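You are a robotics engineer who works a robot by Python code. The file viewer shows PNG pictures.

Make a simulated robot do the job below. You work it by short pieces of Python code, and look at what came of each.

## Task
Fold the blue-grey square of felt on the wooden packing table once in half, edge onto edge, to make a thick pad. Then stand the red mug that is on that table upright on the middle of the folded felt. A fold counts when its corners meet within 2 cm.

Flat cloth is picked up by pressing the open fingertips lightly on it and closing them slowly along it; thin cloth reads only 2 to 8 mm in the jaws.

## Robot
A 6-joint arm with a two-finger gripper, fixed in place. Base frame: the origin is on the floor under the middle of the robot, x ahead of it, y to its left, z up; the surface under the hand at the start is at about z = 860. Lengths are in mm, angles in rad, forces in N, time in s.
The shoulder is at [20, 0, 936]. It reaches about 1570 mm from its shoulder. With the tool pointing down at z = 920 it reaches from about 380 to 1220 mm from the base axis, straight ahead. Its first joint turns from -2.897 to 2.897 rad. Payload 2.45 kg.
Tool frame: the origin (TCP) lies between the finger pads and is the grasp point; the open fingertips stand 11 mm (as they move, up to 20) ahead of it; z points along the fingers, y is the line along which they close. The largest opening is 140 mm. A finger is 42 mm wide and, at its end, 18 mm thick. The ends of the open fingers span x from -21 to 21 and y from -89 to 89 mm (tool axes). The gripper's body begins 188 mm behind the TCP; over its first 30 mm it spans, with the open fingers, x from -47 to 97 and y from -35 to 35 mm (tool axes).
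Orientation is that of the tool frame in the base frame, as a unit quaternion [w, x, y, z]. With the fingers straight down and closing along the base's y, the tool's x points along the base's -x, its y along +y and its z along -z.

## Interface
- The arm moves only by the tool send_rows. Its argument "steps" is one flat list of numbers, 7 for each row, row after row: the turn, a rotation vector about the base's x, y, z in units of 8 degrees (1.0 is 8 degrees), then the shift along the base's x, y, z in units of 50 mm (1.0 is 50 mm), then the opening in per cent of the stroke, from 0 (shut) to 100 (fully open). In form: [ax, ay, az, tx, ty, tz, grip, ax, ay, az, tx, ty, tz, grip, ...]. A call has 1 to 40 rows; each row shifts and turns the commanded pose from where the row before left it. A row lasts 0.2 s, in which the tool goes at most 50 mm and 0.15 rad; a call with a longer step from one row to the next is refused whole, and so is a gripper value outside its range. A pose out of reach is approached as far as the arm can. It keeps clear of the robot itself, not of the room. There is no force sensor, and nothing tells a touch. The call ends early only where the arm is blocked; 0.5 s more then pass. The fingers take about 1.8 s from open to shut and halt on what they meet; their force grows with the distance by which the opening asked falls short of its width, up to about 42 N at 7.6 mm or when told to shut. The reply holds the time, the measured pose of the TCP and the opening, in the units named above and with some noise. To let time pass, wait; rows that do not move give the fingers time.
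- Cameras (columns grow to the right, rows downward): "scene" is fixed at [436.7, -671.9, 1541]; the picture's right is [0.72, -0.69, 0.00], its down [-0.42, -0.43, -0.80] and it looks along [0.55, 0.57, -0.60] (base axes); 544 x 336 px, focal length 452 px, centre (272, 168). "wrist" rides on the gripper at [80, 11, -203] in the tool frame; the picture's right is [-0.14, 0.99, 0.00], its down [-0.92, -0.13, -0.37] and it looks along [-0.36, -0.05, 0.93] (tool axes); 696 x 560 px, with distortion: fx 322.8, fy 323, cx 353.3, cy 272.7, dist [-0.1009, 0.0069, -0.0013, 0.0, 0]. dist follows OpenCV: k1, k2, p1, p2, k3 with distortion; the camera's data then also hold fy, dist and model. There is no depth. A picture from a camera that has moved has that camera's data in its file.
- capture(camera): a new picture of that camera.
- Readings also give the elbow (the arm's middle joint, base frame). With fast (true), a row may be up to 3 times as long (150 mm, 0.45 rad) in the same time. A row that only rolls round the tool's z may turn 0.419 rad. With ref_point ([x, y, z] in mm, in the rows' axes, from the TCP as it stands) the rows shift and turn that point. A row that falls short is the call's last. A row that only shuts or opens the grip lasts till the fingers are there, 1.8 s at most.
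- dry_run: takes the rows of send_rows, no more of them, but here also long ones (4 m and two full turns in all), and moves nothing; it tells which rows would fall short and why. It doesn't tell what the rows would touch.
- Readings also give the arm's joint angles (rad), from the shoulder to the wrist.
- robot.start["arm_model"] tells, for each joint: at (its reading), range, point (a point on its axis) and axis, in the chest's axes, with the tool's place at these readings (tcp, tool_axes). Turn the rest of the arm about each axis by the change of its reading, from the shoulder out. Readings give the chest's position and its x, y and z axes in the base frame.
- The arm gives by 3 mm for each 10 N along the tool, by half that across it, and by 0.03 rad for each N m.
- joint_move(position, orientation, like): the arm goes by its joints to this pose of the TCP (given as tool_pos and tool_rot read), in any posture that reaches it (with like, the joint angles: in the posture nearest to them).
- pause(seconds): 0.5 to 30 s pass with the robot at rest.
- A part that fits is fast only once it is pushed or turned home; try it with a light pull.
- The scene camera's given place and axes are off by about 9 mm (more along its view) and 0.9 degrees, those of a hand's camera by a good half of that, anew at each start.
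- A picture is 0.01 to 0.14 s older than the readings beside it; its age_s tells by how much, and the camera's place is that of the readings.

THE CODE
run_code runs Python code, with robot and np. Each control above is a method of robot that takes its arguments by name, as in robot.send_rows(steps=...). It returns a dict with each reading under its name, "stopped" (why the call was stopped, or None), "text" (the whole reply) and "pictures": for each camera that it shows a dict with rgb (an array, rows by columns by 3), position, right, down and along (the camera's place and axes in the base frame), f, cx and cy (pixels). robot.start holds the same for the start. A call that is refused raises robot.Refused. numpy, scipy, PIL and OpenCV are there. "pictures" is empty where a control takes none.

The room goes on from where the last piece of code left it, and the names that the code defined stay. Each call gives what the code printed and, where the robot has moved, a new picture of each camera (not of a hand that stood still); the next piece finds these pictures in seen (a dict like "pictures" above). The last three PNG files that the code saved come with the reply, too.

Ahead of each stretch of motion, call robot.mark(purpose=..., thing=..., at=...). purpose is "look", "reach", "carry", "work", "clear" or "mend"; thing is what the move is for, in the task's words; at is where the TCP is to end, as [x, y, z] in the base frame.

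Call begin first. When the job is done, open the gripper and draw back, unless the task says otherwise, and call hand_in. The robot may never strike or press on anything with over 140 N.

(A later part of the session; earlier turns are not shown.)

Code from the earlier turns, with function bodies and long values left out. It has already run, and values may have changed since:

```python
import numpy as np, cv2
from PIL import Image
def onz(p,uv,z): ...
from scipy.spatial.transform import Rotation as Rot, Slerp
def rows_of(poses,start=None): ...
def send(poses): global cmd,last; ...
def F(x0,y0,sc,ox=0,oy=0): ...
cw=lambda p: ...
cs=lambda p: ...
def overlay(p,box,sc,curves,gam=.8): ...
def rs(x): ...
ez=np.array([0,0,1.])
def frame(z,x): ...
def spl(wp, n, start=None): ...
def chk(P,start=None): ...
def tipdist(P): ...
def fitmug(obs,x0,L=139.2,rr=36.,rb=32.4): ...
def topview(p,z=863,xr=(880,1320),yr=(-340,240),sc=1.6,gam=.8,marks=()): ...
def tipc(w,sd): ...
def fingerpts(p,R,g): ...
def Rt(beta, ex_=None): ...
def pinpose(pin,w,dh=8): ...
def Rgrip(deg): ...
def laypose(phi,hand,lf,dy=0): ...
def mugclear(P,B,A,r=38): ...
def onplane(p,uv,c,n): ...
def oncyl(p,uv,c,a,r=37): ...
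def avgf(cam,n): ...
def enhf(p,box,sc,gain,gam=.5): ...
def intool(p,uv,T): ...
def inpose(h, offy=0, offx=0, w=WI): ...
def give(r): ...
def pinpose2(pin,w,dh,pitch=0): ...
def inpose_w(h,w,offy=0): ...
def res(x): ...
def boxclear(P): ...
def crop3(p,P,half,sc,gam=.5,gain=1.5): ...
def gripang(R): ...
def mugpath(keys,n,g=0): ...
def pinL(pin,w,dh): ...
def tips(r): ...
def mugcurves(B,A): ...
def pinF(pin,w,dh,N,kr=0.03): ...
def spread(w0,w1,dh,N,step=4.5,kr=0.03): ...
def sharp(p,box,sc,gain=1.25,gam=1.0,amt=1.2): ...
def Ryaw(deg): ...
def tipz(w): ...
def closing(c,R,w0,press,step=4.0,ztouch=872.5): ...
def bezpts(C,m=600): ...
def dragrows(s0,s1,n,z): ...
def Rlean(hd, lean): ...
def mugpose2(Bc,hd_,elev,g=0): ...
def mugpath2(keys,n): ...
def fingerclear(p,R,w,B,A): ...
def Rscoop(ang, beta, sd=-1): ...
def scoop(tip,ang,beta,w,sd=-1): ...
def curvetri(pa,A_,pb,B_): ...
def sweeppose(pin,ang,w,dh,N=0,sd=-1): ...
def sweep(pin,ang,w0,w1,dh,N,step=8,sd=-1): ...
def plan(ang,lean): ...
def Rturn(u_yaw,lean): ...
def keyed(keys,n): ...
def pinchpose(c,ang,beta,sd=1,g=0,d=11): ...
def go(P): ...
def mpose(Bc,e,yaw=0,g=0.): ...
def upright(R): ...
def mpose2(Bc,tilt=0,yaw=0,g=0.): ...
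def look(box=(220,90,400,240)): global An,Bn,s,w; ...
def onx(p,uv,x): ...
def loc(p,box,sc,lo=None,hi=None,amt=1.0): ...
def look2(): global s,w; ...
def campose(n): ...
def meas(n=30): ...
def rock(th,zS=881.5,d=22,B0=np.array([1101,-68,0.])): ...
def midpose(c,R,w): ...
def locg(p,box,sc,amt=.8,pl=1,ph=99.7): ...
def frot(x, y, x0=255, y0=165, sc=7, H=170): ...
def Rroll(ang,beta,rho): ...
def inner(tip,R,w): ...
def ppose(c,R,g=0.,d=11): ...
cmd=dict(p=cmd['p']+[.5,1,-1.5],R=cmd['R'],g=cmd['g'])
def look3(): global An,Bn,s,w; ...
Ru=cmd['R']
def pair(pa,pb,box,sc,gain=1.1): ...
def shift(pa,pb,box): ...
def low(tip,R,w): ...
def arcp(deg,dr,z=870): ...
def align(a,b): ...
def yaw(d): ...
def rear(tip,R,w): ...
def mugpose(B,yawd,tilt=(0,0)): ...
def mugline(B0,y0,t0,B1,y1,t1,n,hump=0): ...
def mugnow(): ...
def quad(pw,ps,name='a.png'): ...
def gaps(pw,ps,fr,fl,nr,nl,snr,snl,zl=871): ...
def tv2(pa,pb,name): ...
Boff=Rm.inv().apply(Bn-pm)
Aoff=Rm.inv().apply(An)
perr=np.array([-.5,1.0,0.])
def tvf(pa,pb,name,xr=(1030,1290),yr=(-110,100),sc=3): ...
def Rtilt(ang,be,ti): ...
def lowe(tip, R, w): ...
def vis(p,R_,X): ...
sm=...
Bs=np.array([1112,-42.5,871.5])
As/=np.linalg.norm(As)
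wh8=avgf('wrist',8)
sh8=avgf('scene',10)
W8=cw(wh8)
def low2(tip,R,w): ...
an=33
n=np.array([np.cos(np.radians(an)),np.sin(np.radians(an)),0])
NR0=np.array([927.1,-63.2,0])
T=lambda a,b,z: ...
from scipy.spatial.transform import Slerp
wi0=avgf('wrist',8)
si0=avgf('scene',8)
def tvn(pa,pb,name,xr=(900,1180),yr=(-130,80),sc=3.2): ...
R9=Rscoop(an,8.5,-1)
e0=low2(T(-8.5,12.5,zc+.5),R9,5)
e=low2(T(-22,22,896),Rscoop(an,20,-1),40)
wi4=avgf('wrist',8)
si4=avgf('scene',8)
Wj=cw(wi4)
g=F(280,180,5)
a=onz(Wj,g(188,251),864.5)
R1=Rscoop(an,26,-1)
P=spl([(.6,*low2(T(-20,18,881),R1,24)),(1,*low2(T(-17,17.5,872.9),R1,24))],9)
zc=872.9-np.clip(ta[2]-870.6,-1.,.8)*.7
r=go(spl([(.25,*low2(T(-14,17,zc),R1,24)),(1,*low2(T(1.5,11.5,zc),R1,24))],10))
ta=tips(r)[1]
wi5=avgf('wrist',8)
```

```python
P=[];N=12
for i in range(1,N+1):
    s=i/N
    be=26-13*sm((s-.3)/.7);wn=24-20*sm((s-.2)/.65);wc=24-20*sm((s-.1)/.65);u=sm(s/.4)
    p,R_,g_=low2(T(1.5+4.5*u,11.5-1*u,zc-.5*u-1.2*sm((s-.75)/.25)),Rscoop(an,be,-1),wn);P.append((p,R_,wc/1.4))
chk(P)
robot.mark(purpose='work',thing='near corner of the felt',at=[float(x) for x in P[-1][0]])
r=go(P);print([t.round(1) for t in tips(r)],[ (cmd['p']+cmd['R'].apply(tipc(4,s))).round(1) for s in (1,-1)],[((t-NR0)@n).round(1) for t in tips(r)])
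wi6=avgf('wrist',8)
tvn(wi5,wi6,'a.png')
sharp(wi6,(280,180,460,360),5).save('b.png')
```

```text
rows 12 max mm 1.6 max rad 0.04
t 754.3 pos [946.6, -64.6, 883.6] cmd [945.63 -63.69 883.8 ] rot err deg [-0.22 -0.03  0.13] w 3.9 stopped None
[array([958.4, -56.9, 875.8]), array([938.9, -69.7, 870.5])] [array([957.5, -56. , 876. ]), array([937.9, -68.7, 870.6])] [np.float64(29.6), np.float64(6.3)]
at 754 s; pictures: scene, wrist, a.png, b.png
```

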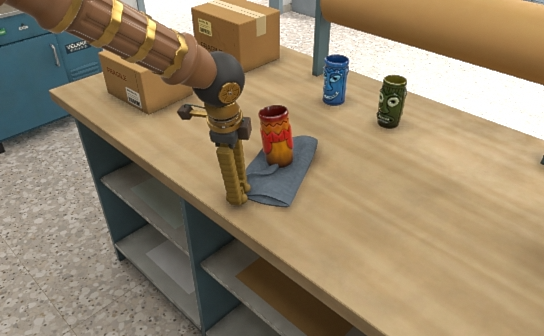

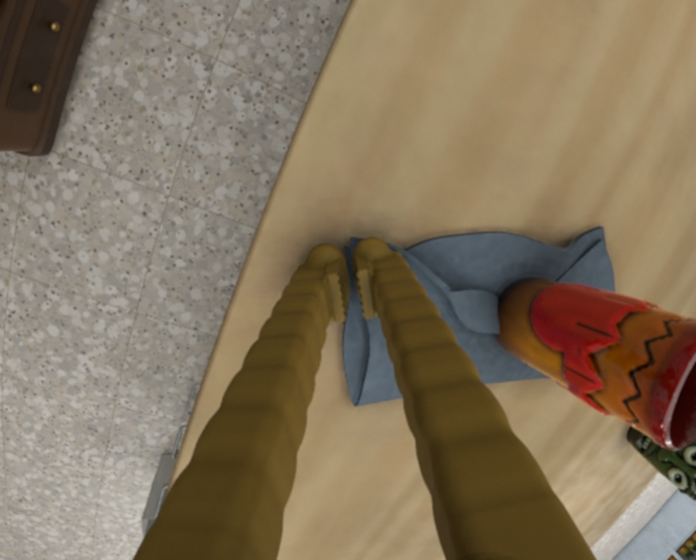

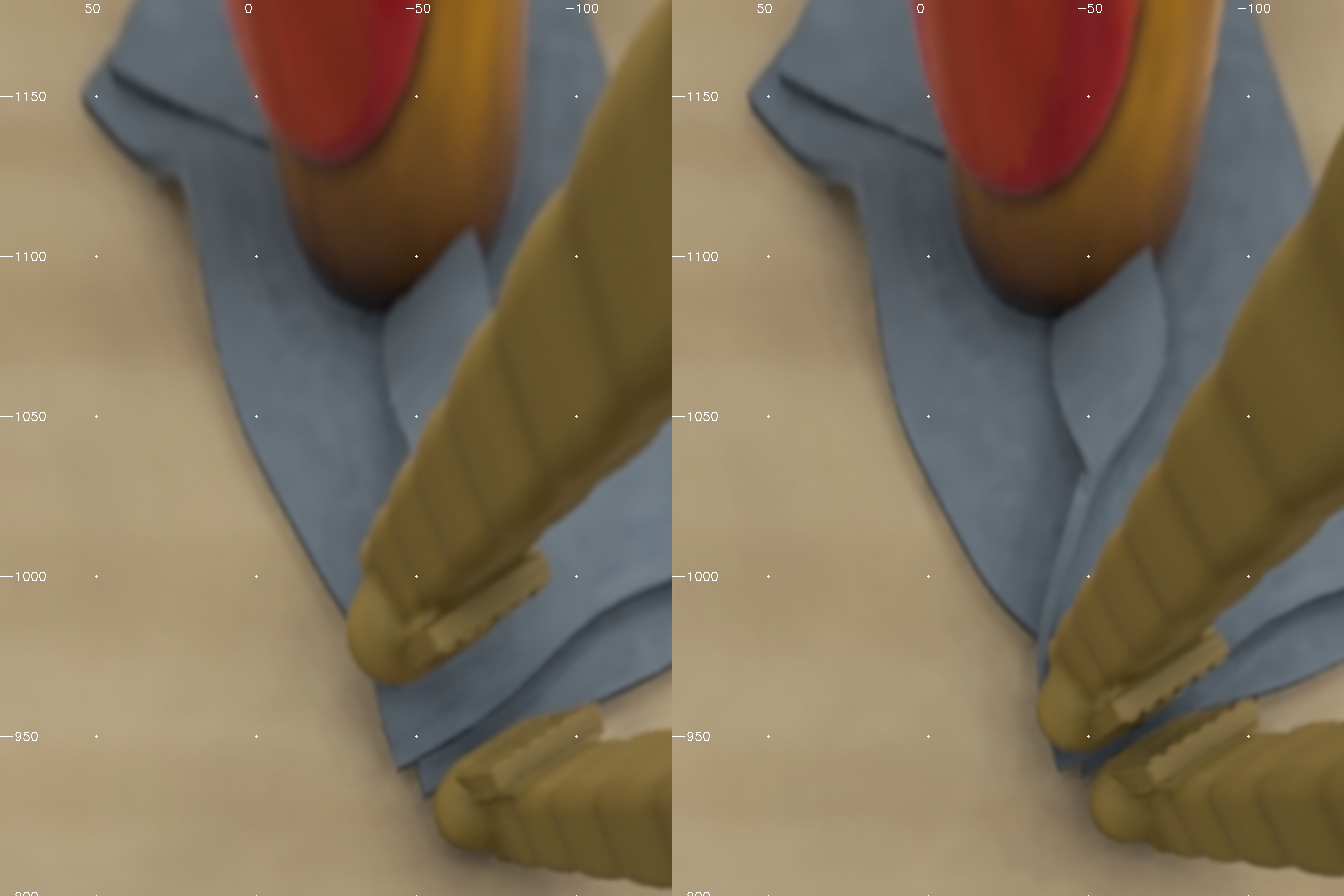

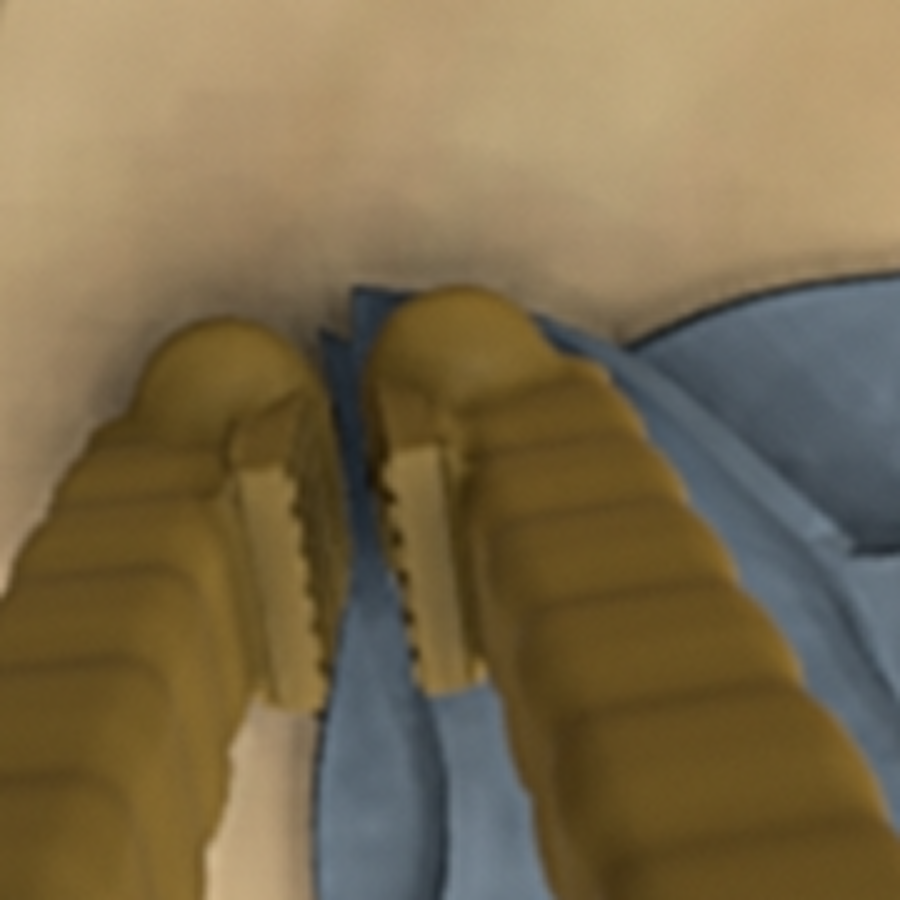

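```python
Bc=cmd['p']+cmd['R'].apply(tipc(4,1));d=np.array([np.cos(np.radians(228)),np.sin(np.radians(228)),0])
R10=Rscoop(an,10,-1)
e0=low(Bc+14*d+[0,0,-.5],R10,4)
robot.mark(purpose='work',thing='near corner of the felt',at=[float(x) for x in e0[0]])
P=spl([(.3,*low(Bc+2*d+[0,0,-.5],Rscoop(an,11,-1),4)),(1,*e0)],11)
r=go(P);print([t.round(1) for t in tips(r)],[((t-NR0)@n).round(1) for t in tips(r)])
wi7=avgf('wrist',8);si7=avgf('scene',8)
tvn(wi6,wi7,'a.png')
sharp(wi7,(280,180,520,420),4).save('b.png')
print(shift(si0,si7,(275,112,295,140)))
```

```text
t 756.8 pos [937.1, -73.6, 882.6] cmd [936.62 -73.86 884.03] rot err deg [-0.36 -0.26  0.13] w 4.3 stopped None
[array([948.7, -66.1, 874.1]), array([928.7, -79.2, 869.9])] [np.float64(16.6), np.float64(-7.4)]
(array([-0.31, -0.34], dtype=float32), 0.9471013847905695)
at 757 s; pictures: scene, wrist, a.png, b.png
```

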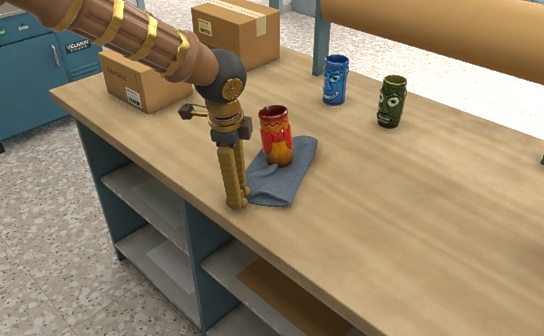

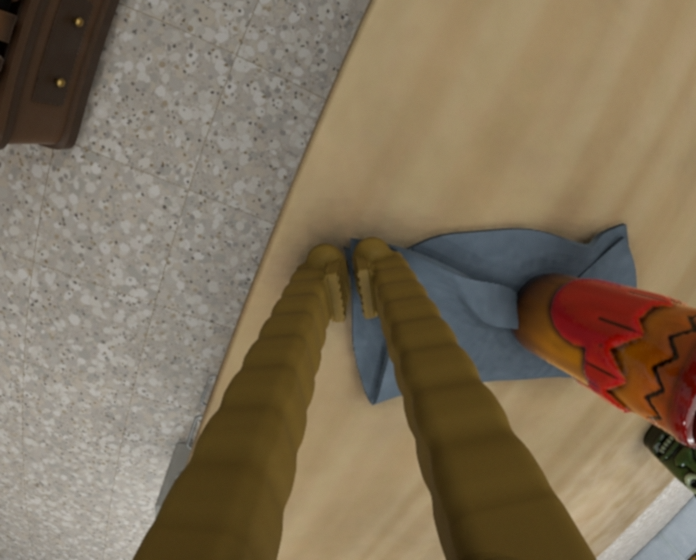

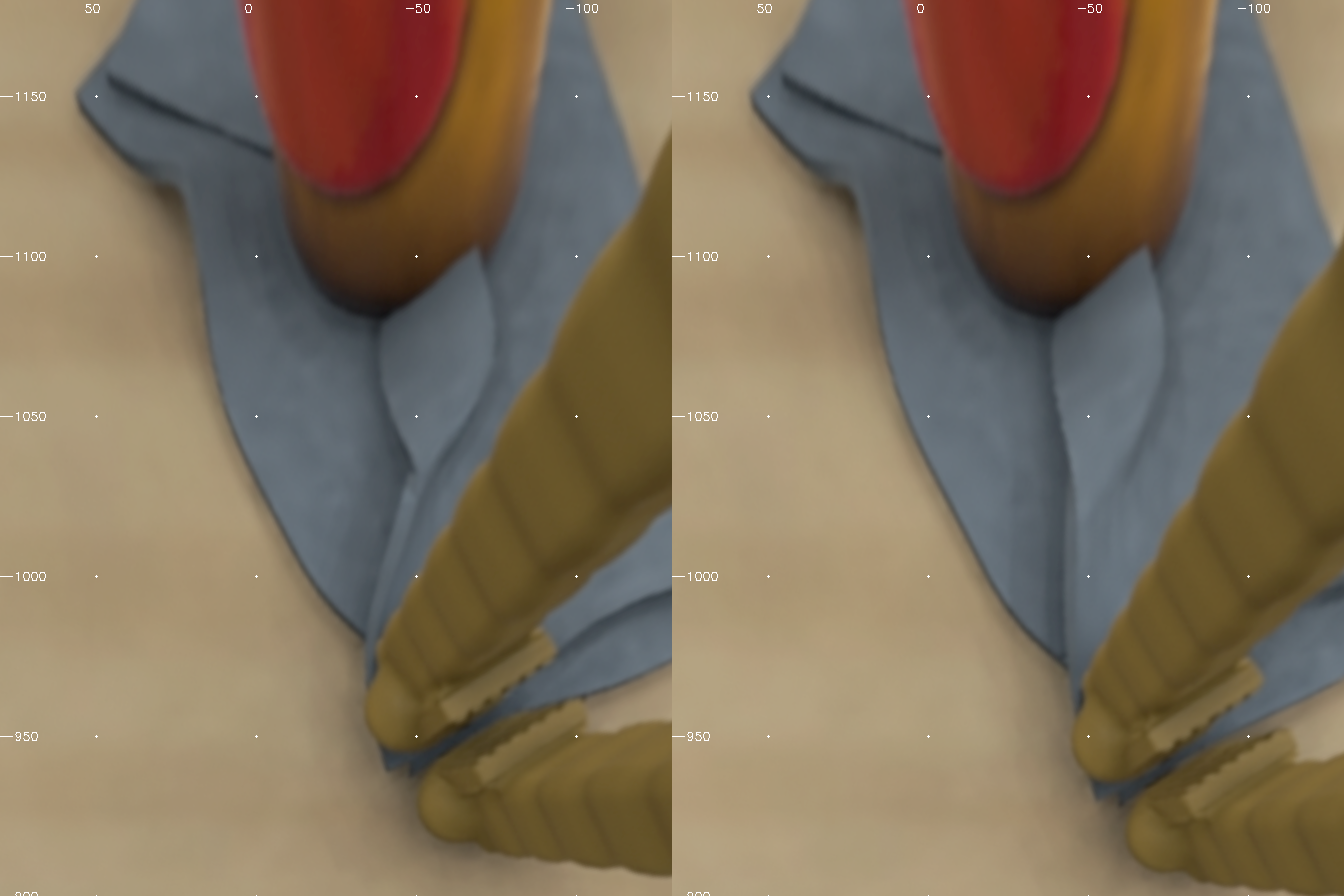

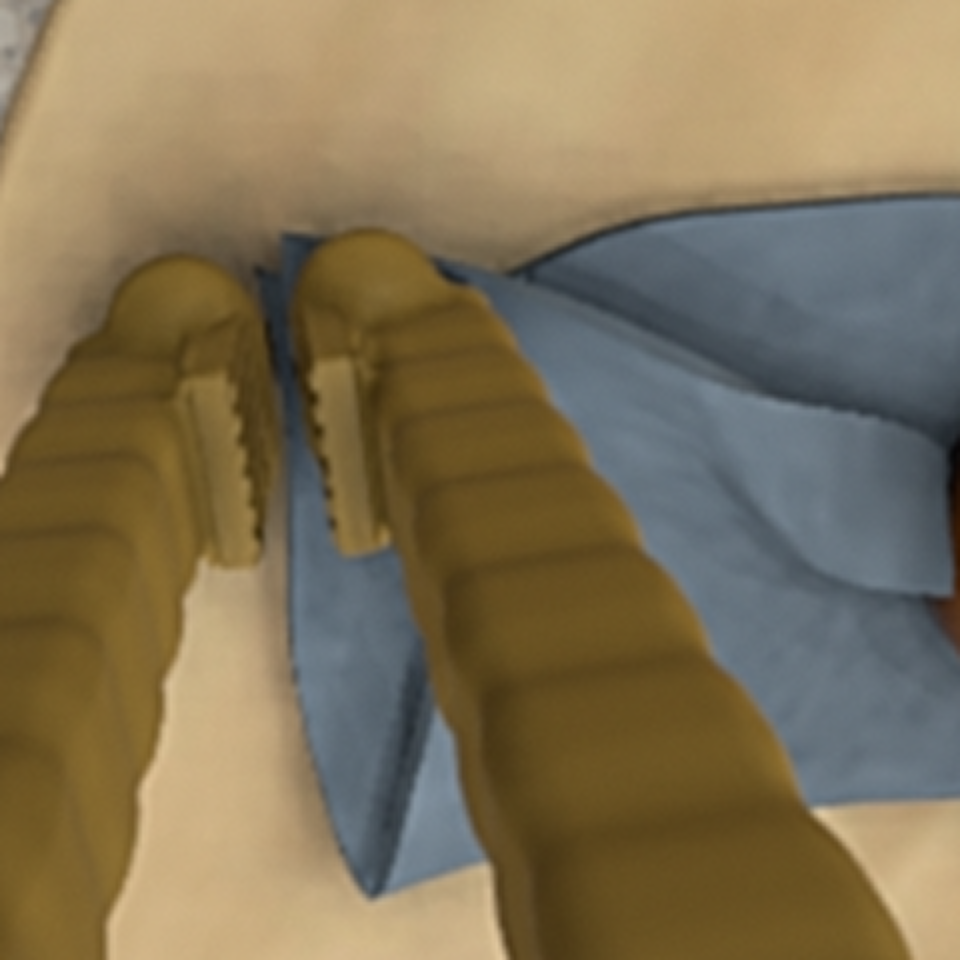

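```python
Bc2=cmd['p']+cmd['R'].apply(tipc(4,1));d2=np.array([np.cos(np.radians(245)),np.sin(np.radians(245)),0])
e0=low(Bc2+3*d2+[0,0,.6],R10,4)
robot.mark(purpose='work',thing='near corner of the felt',at=[float(x) for x in e0[0]])
r=go(spl([(1,*e0)],4));print([t.round(1) for t in tips(r)])
e=low2(T(-22,22,896),Rscoop(an,20,-1),40)
robot.mark(purpose='clear',thing='near corner of the felt',at=[float(x) for x in e[0]])
P=spl([(.45,e0[0]+[0,0,11],R10,5/1.4),(1,*e)],14);chk(P)
r=go(P);robot.pause(seconds=1.5)
wi8=avgf('wrist',8);si8=avgf('scene',8)
tvn(wi4,wi8,'a.png')
sharp(wi8,(280,180,460,360),5).save('b.png')
print(shift(si0,si8,(275,112,295,140)))
```

```text
t 757.9 pos [936.8, -75.7, 883.6] cmd [935.35 -76.58 884.63] rot err deg [-0.3  -0.16  0.13] w 4.2 stopped None
[array([948.4, -68.2, 875.1]), array([928.4, -81.3, 870.9])]
rows 14 max mm 3.8 max rad 0.034
t 761.7 pos [941.1, -80.9, 914.5] cmd [941.17 -80.3  916.44] rot err deg [ 0.02 -0.03  0.02] w 43.2 stopped None
(array([-0.23, -0.12], dtype=float32), 0.9532005363950177)
at 763 s; pictures: scene, wrist, a.png, b.png
```

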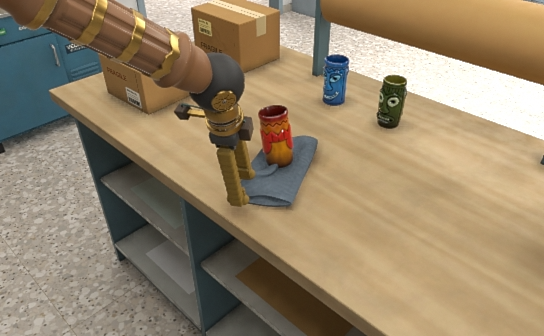

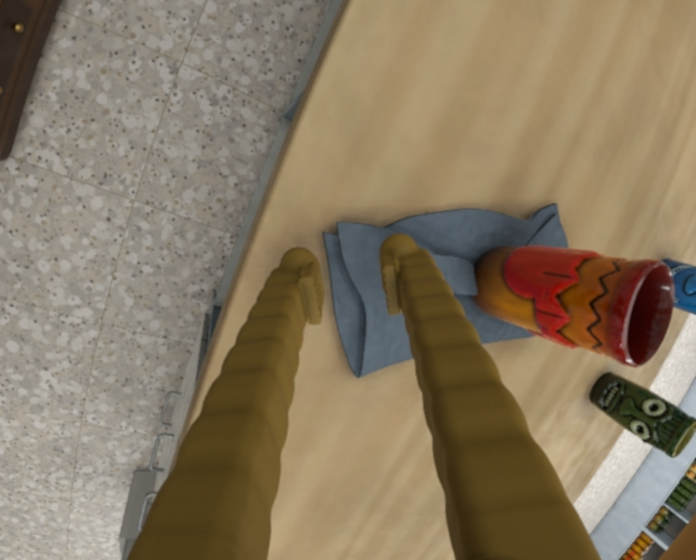

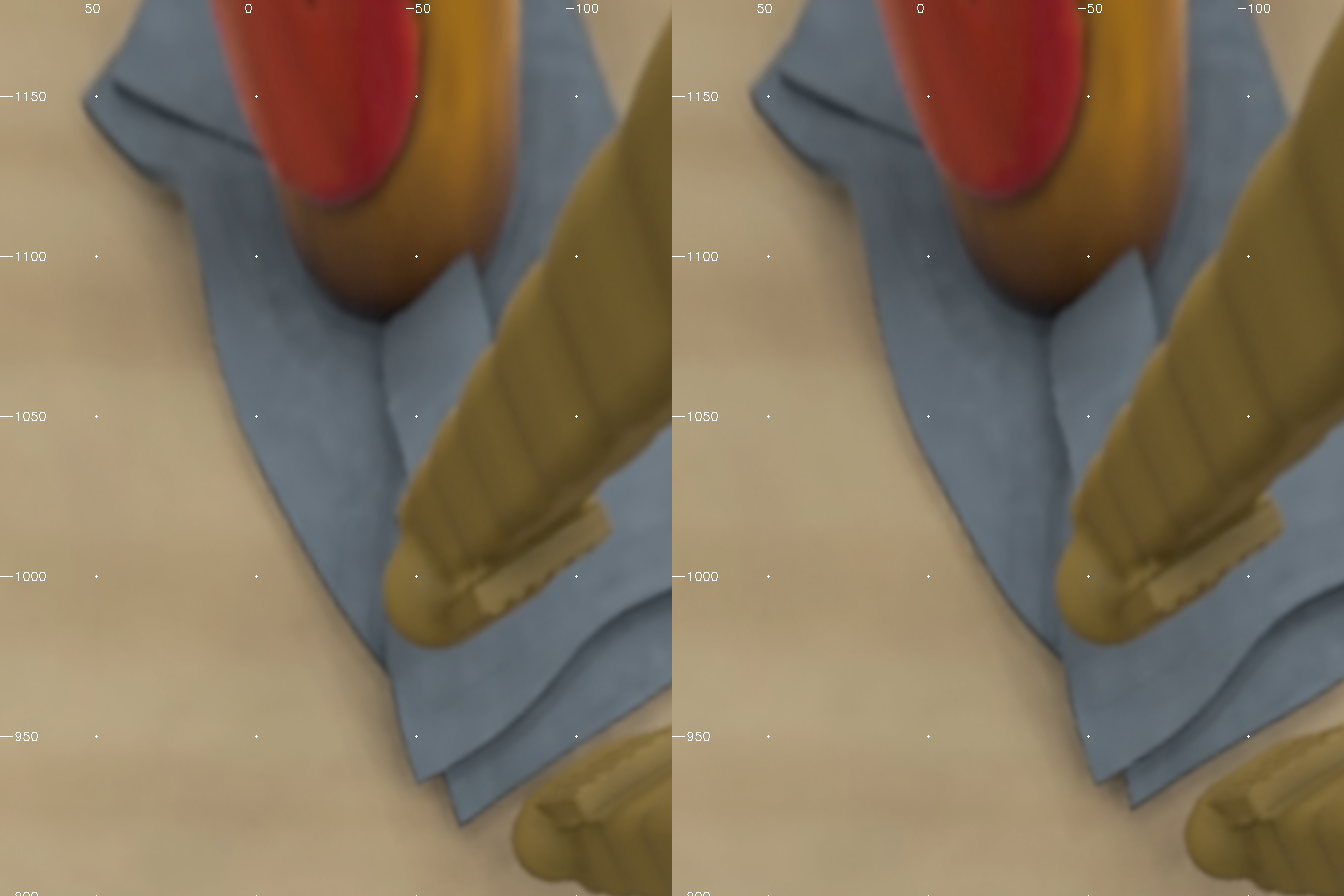

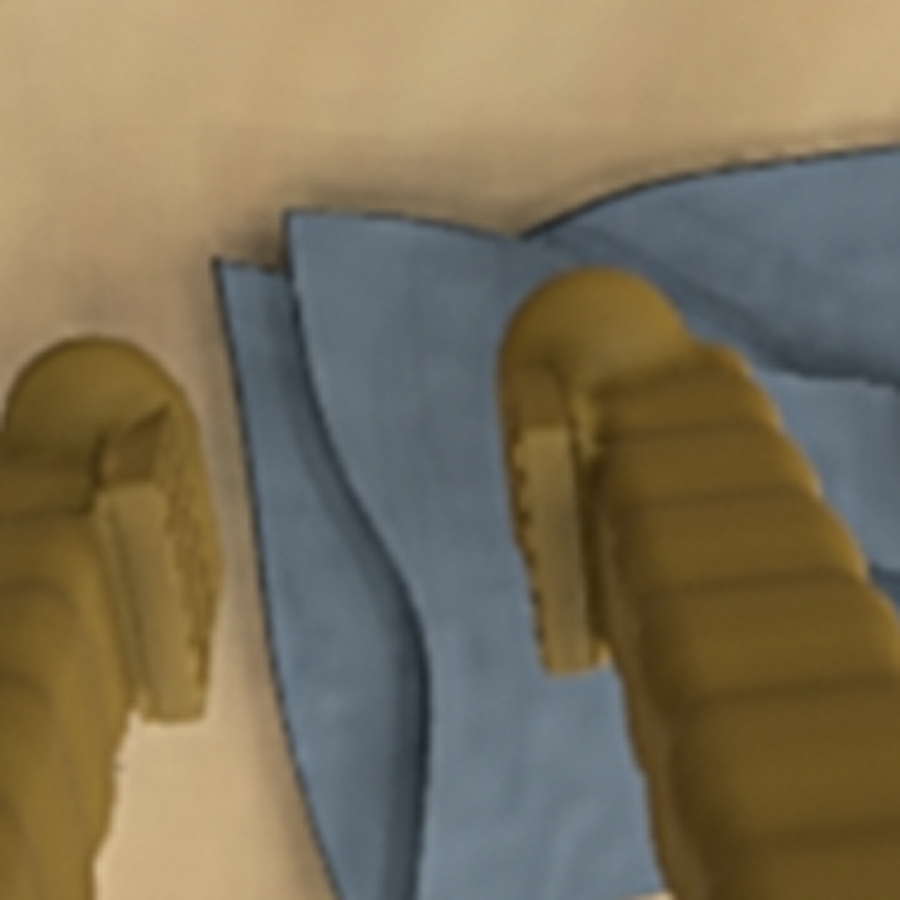

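```python
Wk=cw(wi8);g=F(280,180,5)
a=onz(Wk,g(214,258),864.5);print('NR',a.round(1))
for z in (867,869,871,875): b=onz(Wk,g(285,210),z);print(b.round(1),(b-a).round(1),np.linalg.norm(b-a).round(1))
print(Ru.as_matrix().round(3),Boff,Aoff,perr)
```

```text
NR [927.5 -63.3 864.5]
[934.3 -52.3 867. ] [ 6.8 11.   2.5] 13.2
[933.6 -52.2 869. ] [ 6.1 11.1  4.5] 13.4
[932.9 -52.2 871. ] [ 5.4 11.1  6.5] 14.0
[931.4 -52.1 875. ] [ 4.  11.2 10.5] 15.9
[[ 0.21 -0.95  0.24]
 [-0.62 -0.32 -0.71]
 [ 0.76  0.   -0.66]] [-69.25   0.79  39.32] [ 0.84 -0.01 -0.54] [-0.5  1.   0. ]
at 763 s; pictures: none, as the robot has not moved
```

```python
cur=mugcurves(Bs,As)
overlay(Wk,(460,220,696,390),5,cur).save('a.png')
overlay(W8,(90,165,320,345),5,cur).save('b.png')
overlay(cs(si8),(250,95,305,175),13,cur).save('c.png')
```

```text
at 763 s; pictures: a.png, b.png, c.png
```

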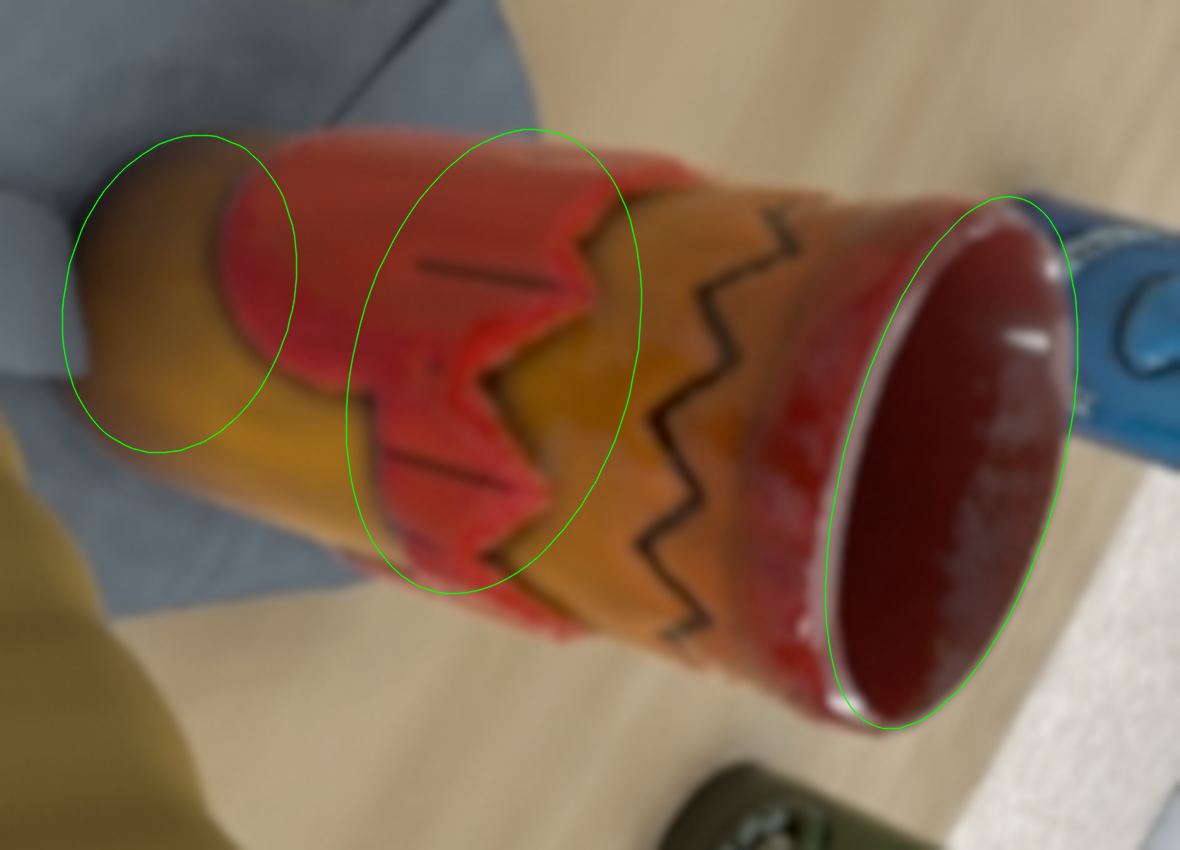

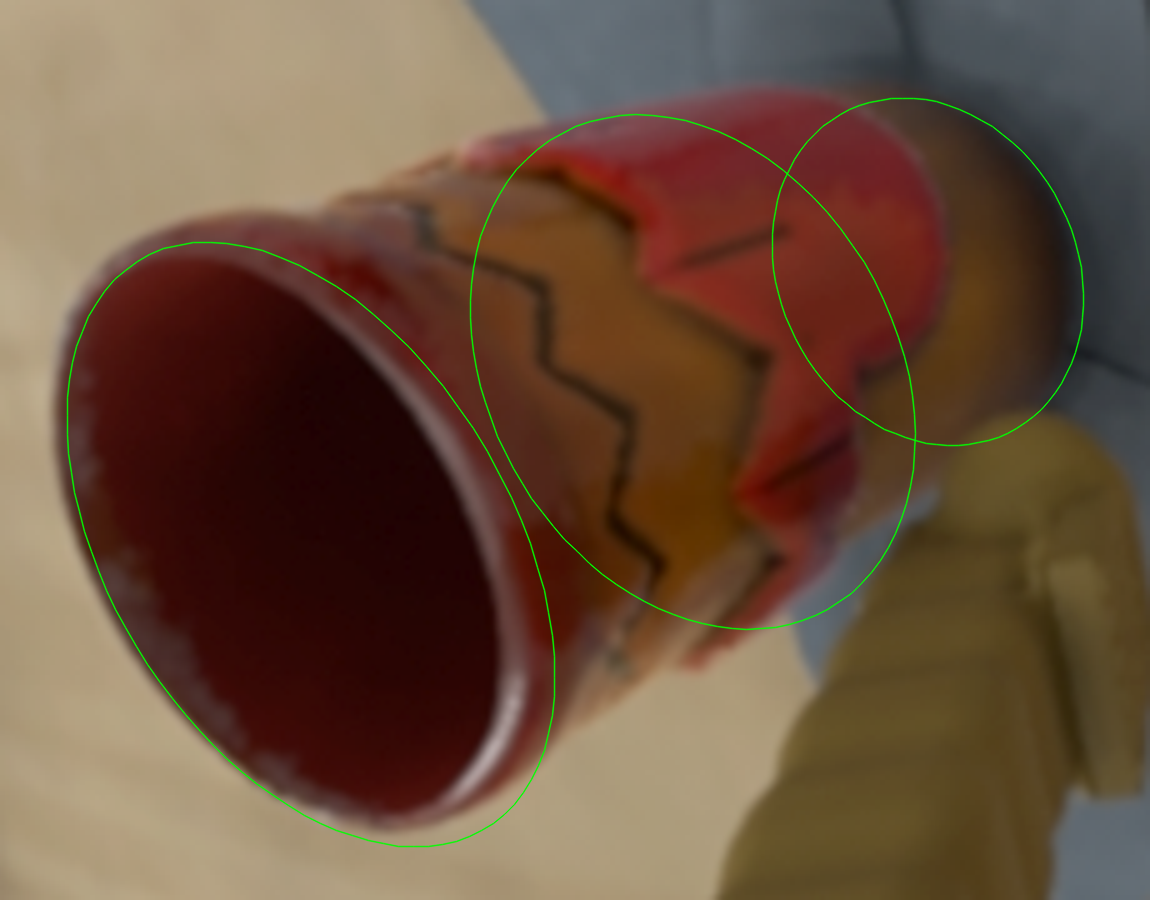

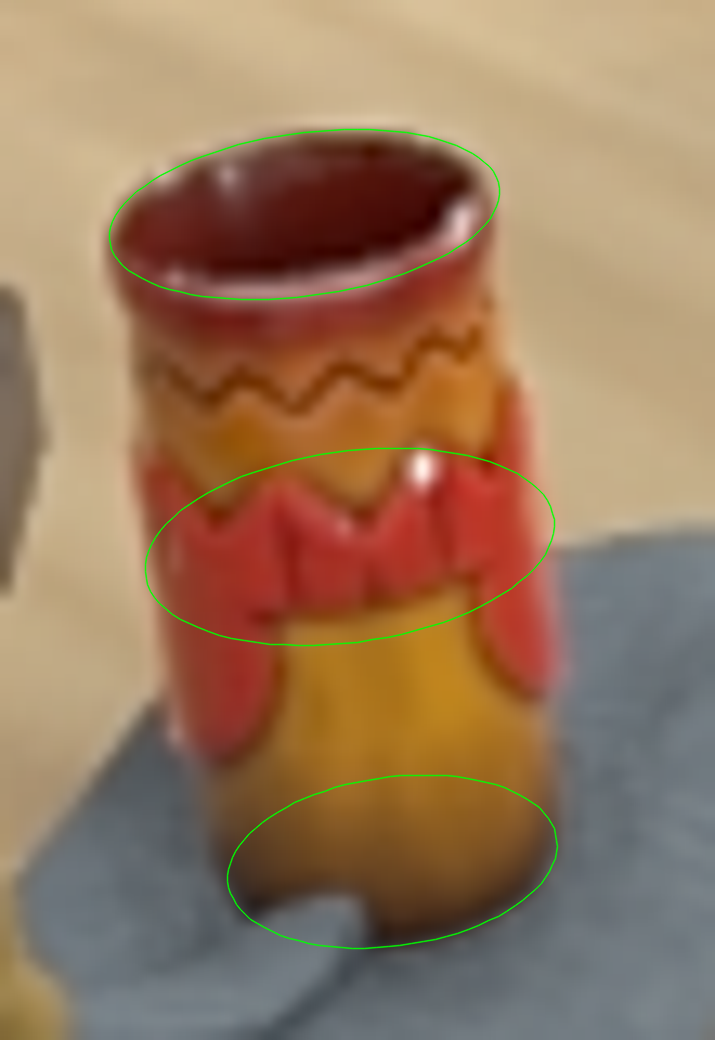

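```python
topview(cw(wi8),z=866,xr=(900,1290),yr=(-210,90),sc=2.8).save('a.png')
topview(cw(wh8),z=866,xr=(900,1290),yr=(-210,90),sc=2.8).save('b.png')
topview(cs(sh8),z=866,xr=(900,1290),yr=(-210,90),sc=2.8).save('c.png')
```

```text
at 763 s; pictures: a.png, b.png, c.png
```

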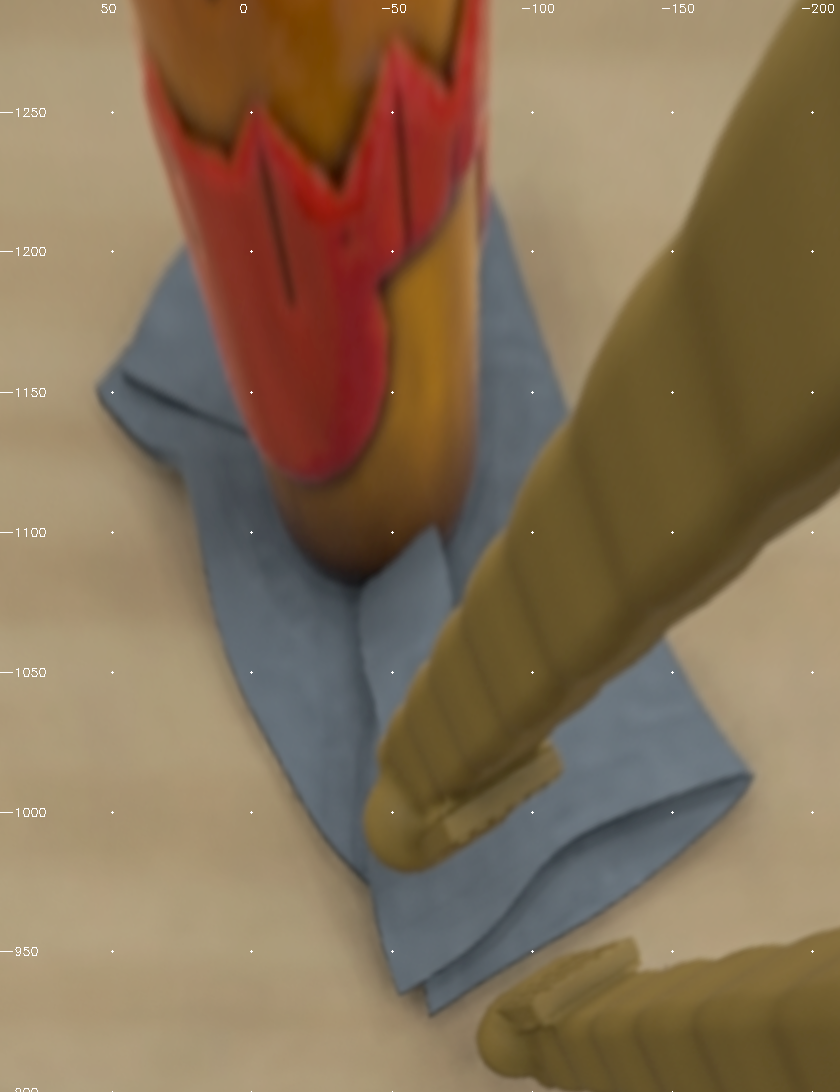

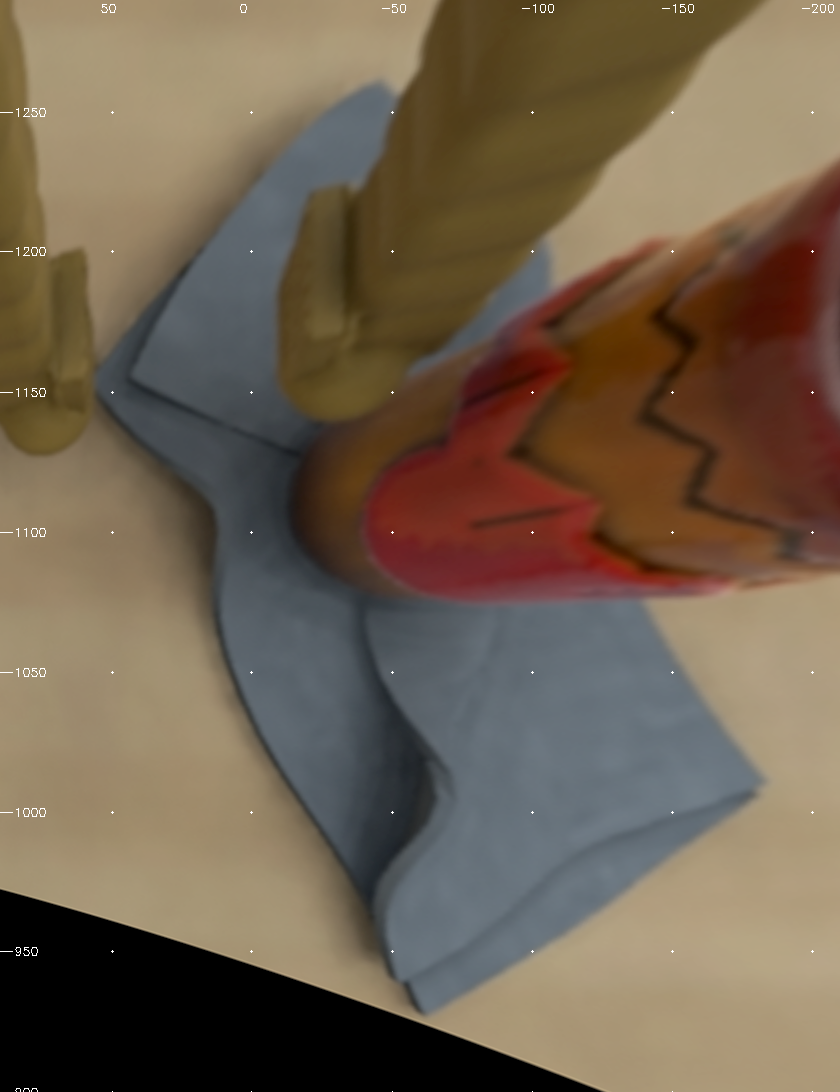

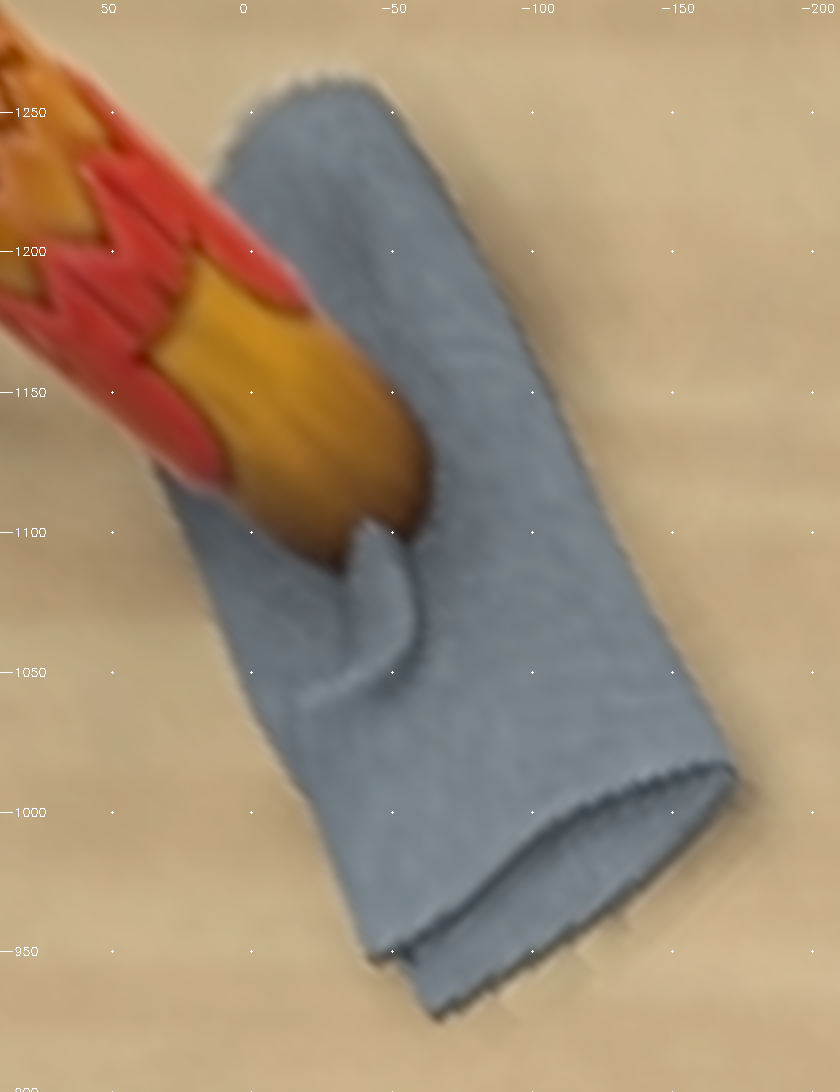

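```python
poly=np.array([(927.5,-63.3),(975,-41),(1000,-21),(1050,5),(1080,14),(1110,21),(1130,35),(1155,57),(1195,22),(1228,-5),(1250,-32),(1252,-50),(1200,-90),(1150,-112),(1100,-131),(1050,-155),(1012,-177),(975,-140),(950,-100)],float)
x,y=poly.T;x1,y1=np.roll(x,-1),np.roll(y,-1);cr=x*y1-x1*y;Ar=cr.sum()/2;C=np.array([((x+x1)*cr).sum(),((y+y1)*cr).sum()])/6/Ar
print(Ar,C,Bs[:2]-C,np.linalg.norm(Bs[:2]-C), Bs[:2]+70*np.array([-.035,.14])-C)
```

```text
-39164.0 [1090.91  -60.12] [21.09 17.62] 27.486509670561812 [18.64 27.42]
at 763 s; pictures: none, as the robot has not moved
```

```python
As=np.array([-.035,.14,.99]);As/=np.linalg.norm(As);Bs=np.array([1112,-43,871.5])
Rg=align(ez,As)*yaw(-10)*Ru;pg=Bs+77*As;zg=Rg.apply([0,0,1]);pre=pg-88*zg
print(pg.round(1),pre.round(1),zg.round(2),np.degrees((Rg*cmd['R'].inv()).as_rotvec()).round())
sl=Slerp([0,1],Rot.concatenate([cmd['R'],Rg]))
P=spl([(.25,np.array([950,-40,960.]),sl(.17),55/1.4),(.55,np.array([1000,45,1000.]),sl(.58),85/1.4),(.8,np.array([1072,66,1012.]),sl(.9),102/1.4),(1,pre,Rg,104/1.4)],32);chk(P)
print(robot.dry_run(steps=rows_of(P)[0])['text'][:400])
for p,R,g_ in P[::3]+[P[-1]]:
    print(p.round(),[(p+R.apply(tipc(g_*1.4,s))).round() for s in(1,-1)],[c[0] for c in fingerclear(p,R,g_*1.4,Bs,As)],(p+R.apply([0,0,-330])).round())
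print(last['joint angles'])
```

```text
[1109.3  -32.2  947.7] [1097.1   40.8  995.3] [ 0.14 -0.83 -0.54] [-54.  65. 146.]
rows 32 max mm 12.9 max rad 0.14
every row is in reach
[941. -79. 918.] [array([968., -62., 918.]), array([921., -93., 897.])] [np.float64(147.4), np.float64(91.4)] [ 849. -141. 1229.]
[944. -67. 933.] [array([970., -44., 932.]), array([922., -85., 915.])] [np.float64(140.8), np.float64(84.9)] [ 878. -123. 1252.]
[948. -47. 954.] [array([970., -16., 949.]), array([928., -74., 939.])] [np.float64(130.2), np.float64(81.0)] [ 924.  -87. 1281.]
[956. -24. 970.] [array([971.,  14., 960.]), array([940., -61., 959.])] [np.float64(110.1), np.float64(81.4)] [ 974.  -35. 1299.]
[970.   7. 984.] [array([971.,  51., 968.]), array([966., -38., 981.])] [np.float64(75.7), np.float64(91.7)] [1032.   50. 1305.]
[989.  36. 996.] [array([971.,  79., 975.]), array([1003.,  -13., 1000.])] [np.float64(46.0), np.float64(114.2)] [1074.  147. 1295.]
[1011.   51. 1003.] [array([974.,  85., 981.]), array([1044.,    7., 1011.])] [np.float64(19.6), np.float64(124.0)] [1090.  224. 1272.]
[1041.   61. 1009.] [array([989.,  80., 990.]), array([1091.,   31., 1017.])] [np.float64(14.8), np.float64(111.0)] [1090.  289. 1242.]
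[1068.   66. 1012.] [array([1009.,   69.,  999.]), array([1128.,   52., 1016.])] [np.float64(30.5), np.float64(86.4)] [1076.  324. 1217.]
[1085.   58. 1007.] [array([1024.,   50.,  998.]), array([1147.,   55., 1007.])] [np.float64(36.9), np.float64(61.4)] [1062.  328. 1195.]
[1096.   42.  996.] [array([1036.,   28.,  992.]), array([1158.,   46.,  994.])] [np.float64(35.9), np.float64(37.9)] [1052.  316. 1176.]
[1097.   41.  995.] [array([1037.,   25.,  991.]), array([1159.,   45.,  992.])] [np.float64(35.9), np.float64(35.9)] [1052.  315. 1174.]
[0.169, 0.51, 0.0, 1.742, 0.387, 0.667, 0.545]
at 763 s; pictures: scene, wrist
```

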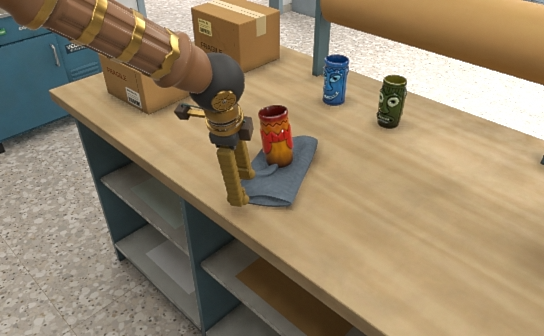

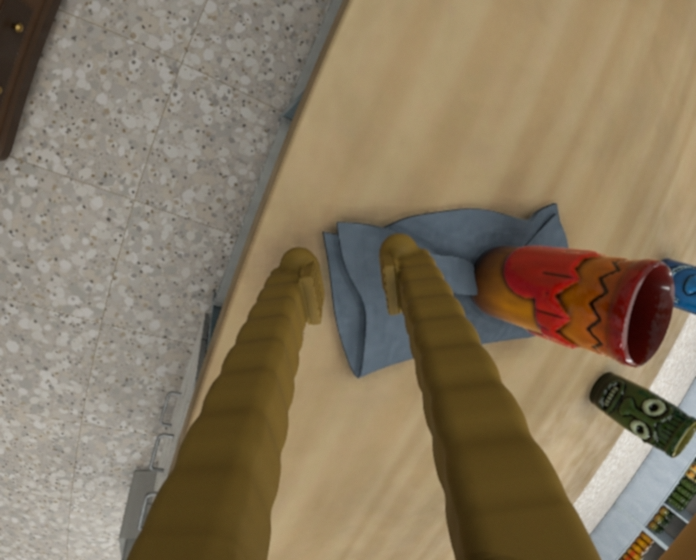

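```python
P=spl([(.25,np.array([948,-35,960.]),sl(.17),55/1.4),(.55,np.array([992,58,1000.]),sl(.58),85/1.4),(.8,np.array([1066,76,1016.]),sl(.9),102/1.4),(1,pre,Rg,104/1.4)],32);chk(P)
print(min(min(c[0] for c in fingerclear(p,R,g_*1.4,Bs,As)) for p,R,g_ in P))
robot.mark(purpose='reach',thing='red mug',at=[float(x) for x in pg])
r=go(P);print(r['joint angles'])
wk0=avgf('wrist',8);sk0=avgf('scene',12)
overlay(cw(wk0),(150,60,600,420),2.6,mugcurves(Bs,As)).save('a.png')
loc(sk0,(222,150,312,212),12).save('b.png')
```

```text
rows 32 max mm 13.6 max rad 0.14
26.8
t 770.2 pos [1097.7, 40.1, 993.5] cmd [1097.14   40.79  995.28] rot err deg [ 0.26 -0.11  0.27] w 103.8 stopped None
[-0.286, 0.853, 0.0, 1.157, -0.998, 1.429, -1.119]
Traceback (most recent call last):
  File "code394", line 6, in <module>
    overlay(cw(wk0),(150,60,600,420),2.6,mugcurves(Bs,As)).save('a.png')
    ~~~~~~~^^^^^^^^^^^^^^^^^^^^^^^^^^^^^^^^^^^^^^^^^^^^^^^
  File "code13", line 7, in overlay
    im=np.array(enh(p,box,sc,gam))
                ~~~^^^^^^^^^^^^^^
  File "code10", line 4, in enh
    im=Image.fromarray((a**gam*255).astype(np.uint8)); return im.resize((im.width*sc,im.height*sc),Image.BICUBIC)
                                                              ~~~~~~~~~^^^^^^^^^^^^^^^^^^^^^^^^^^^^^^^^^^^^^^^^^^
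TypeError: 'float' object cannot be interpreted as an integer
at 770 s; pictures: scene, wrist
```

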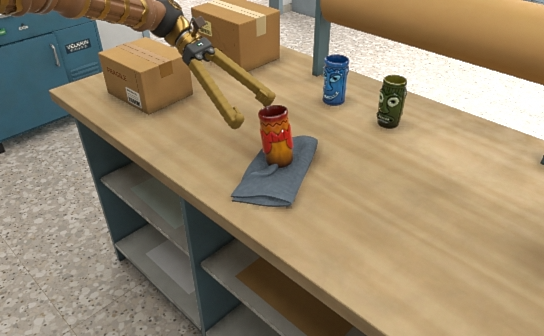

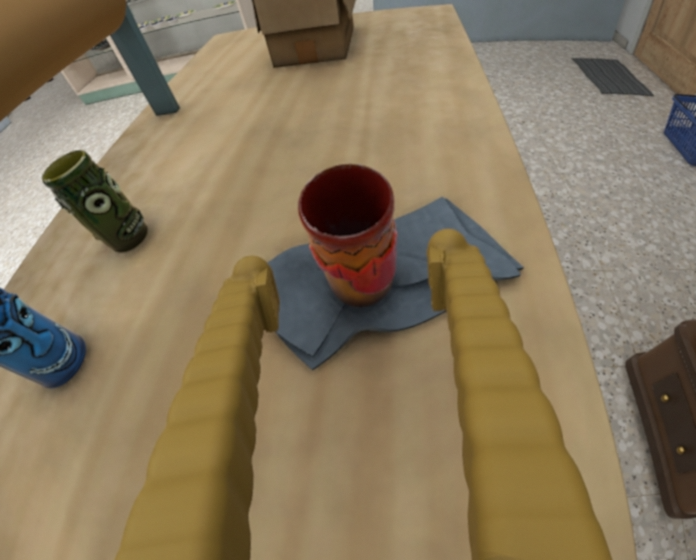

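```python
overlay(cw(wk0),(270,150,430,330),5,mugcurves(Bs,As)).save('a.png')
loc(sk0,(222,150,312,212),12).save('b.png')
def two(p,ba,bb,sc):
    a=loc(p,ba,sc);b=loc(p,bb,sc);im=Image.new('RGB',(a.width+b.width,max(a.height,b.height)));im.paste(a,(0,0));im.paste(b,(a.width,0));return im
two(wk0,(290,325,340,375),(485,245,535,295),14).save('c.png')
```

```text
at 770 s; pictures: a.png, b.png, c.png
```

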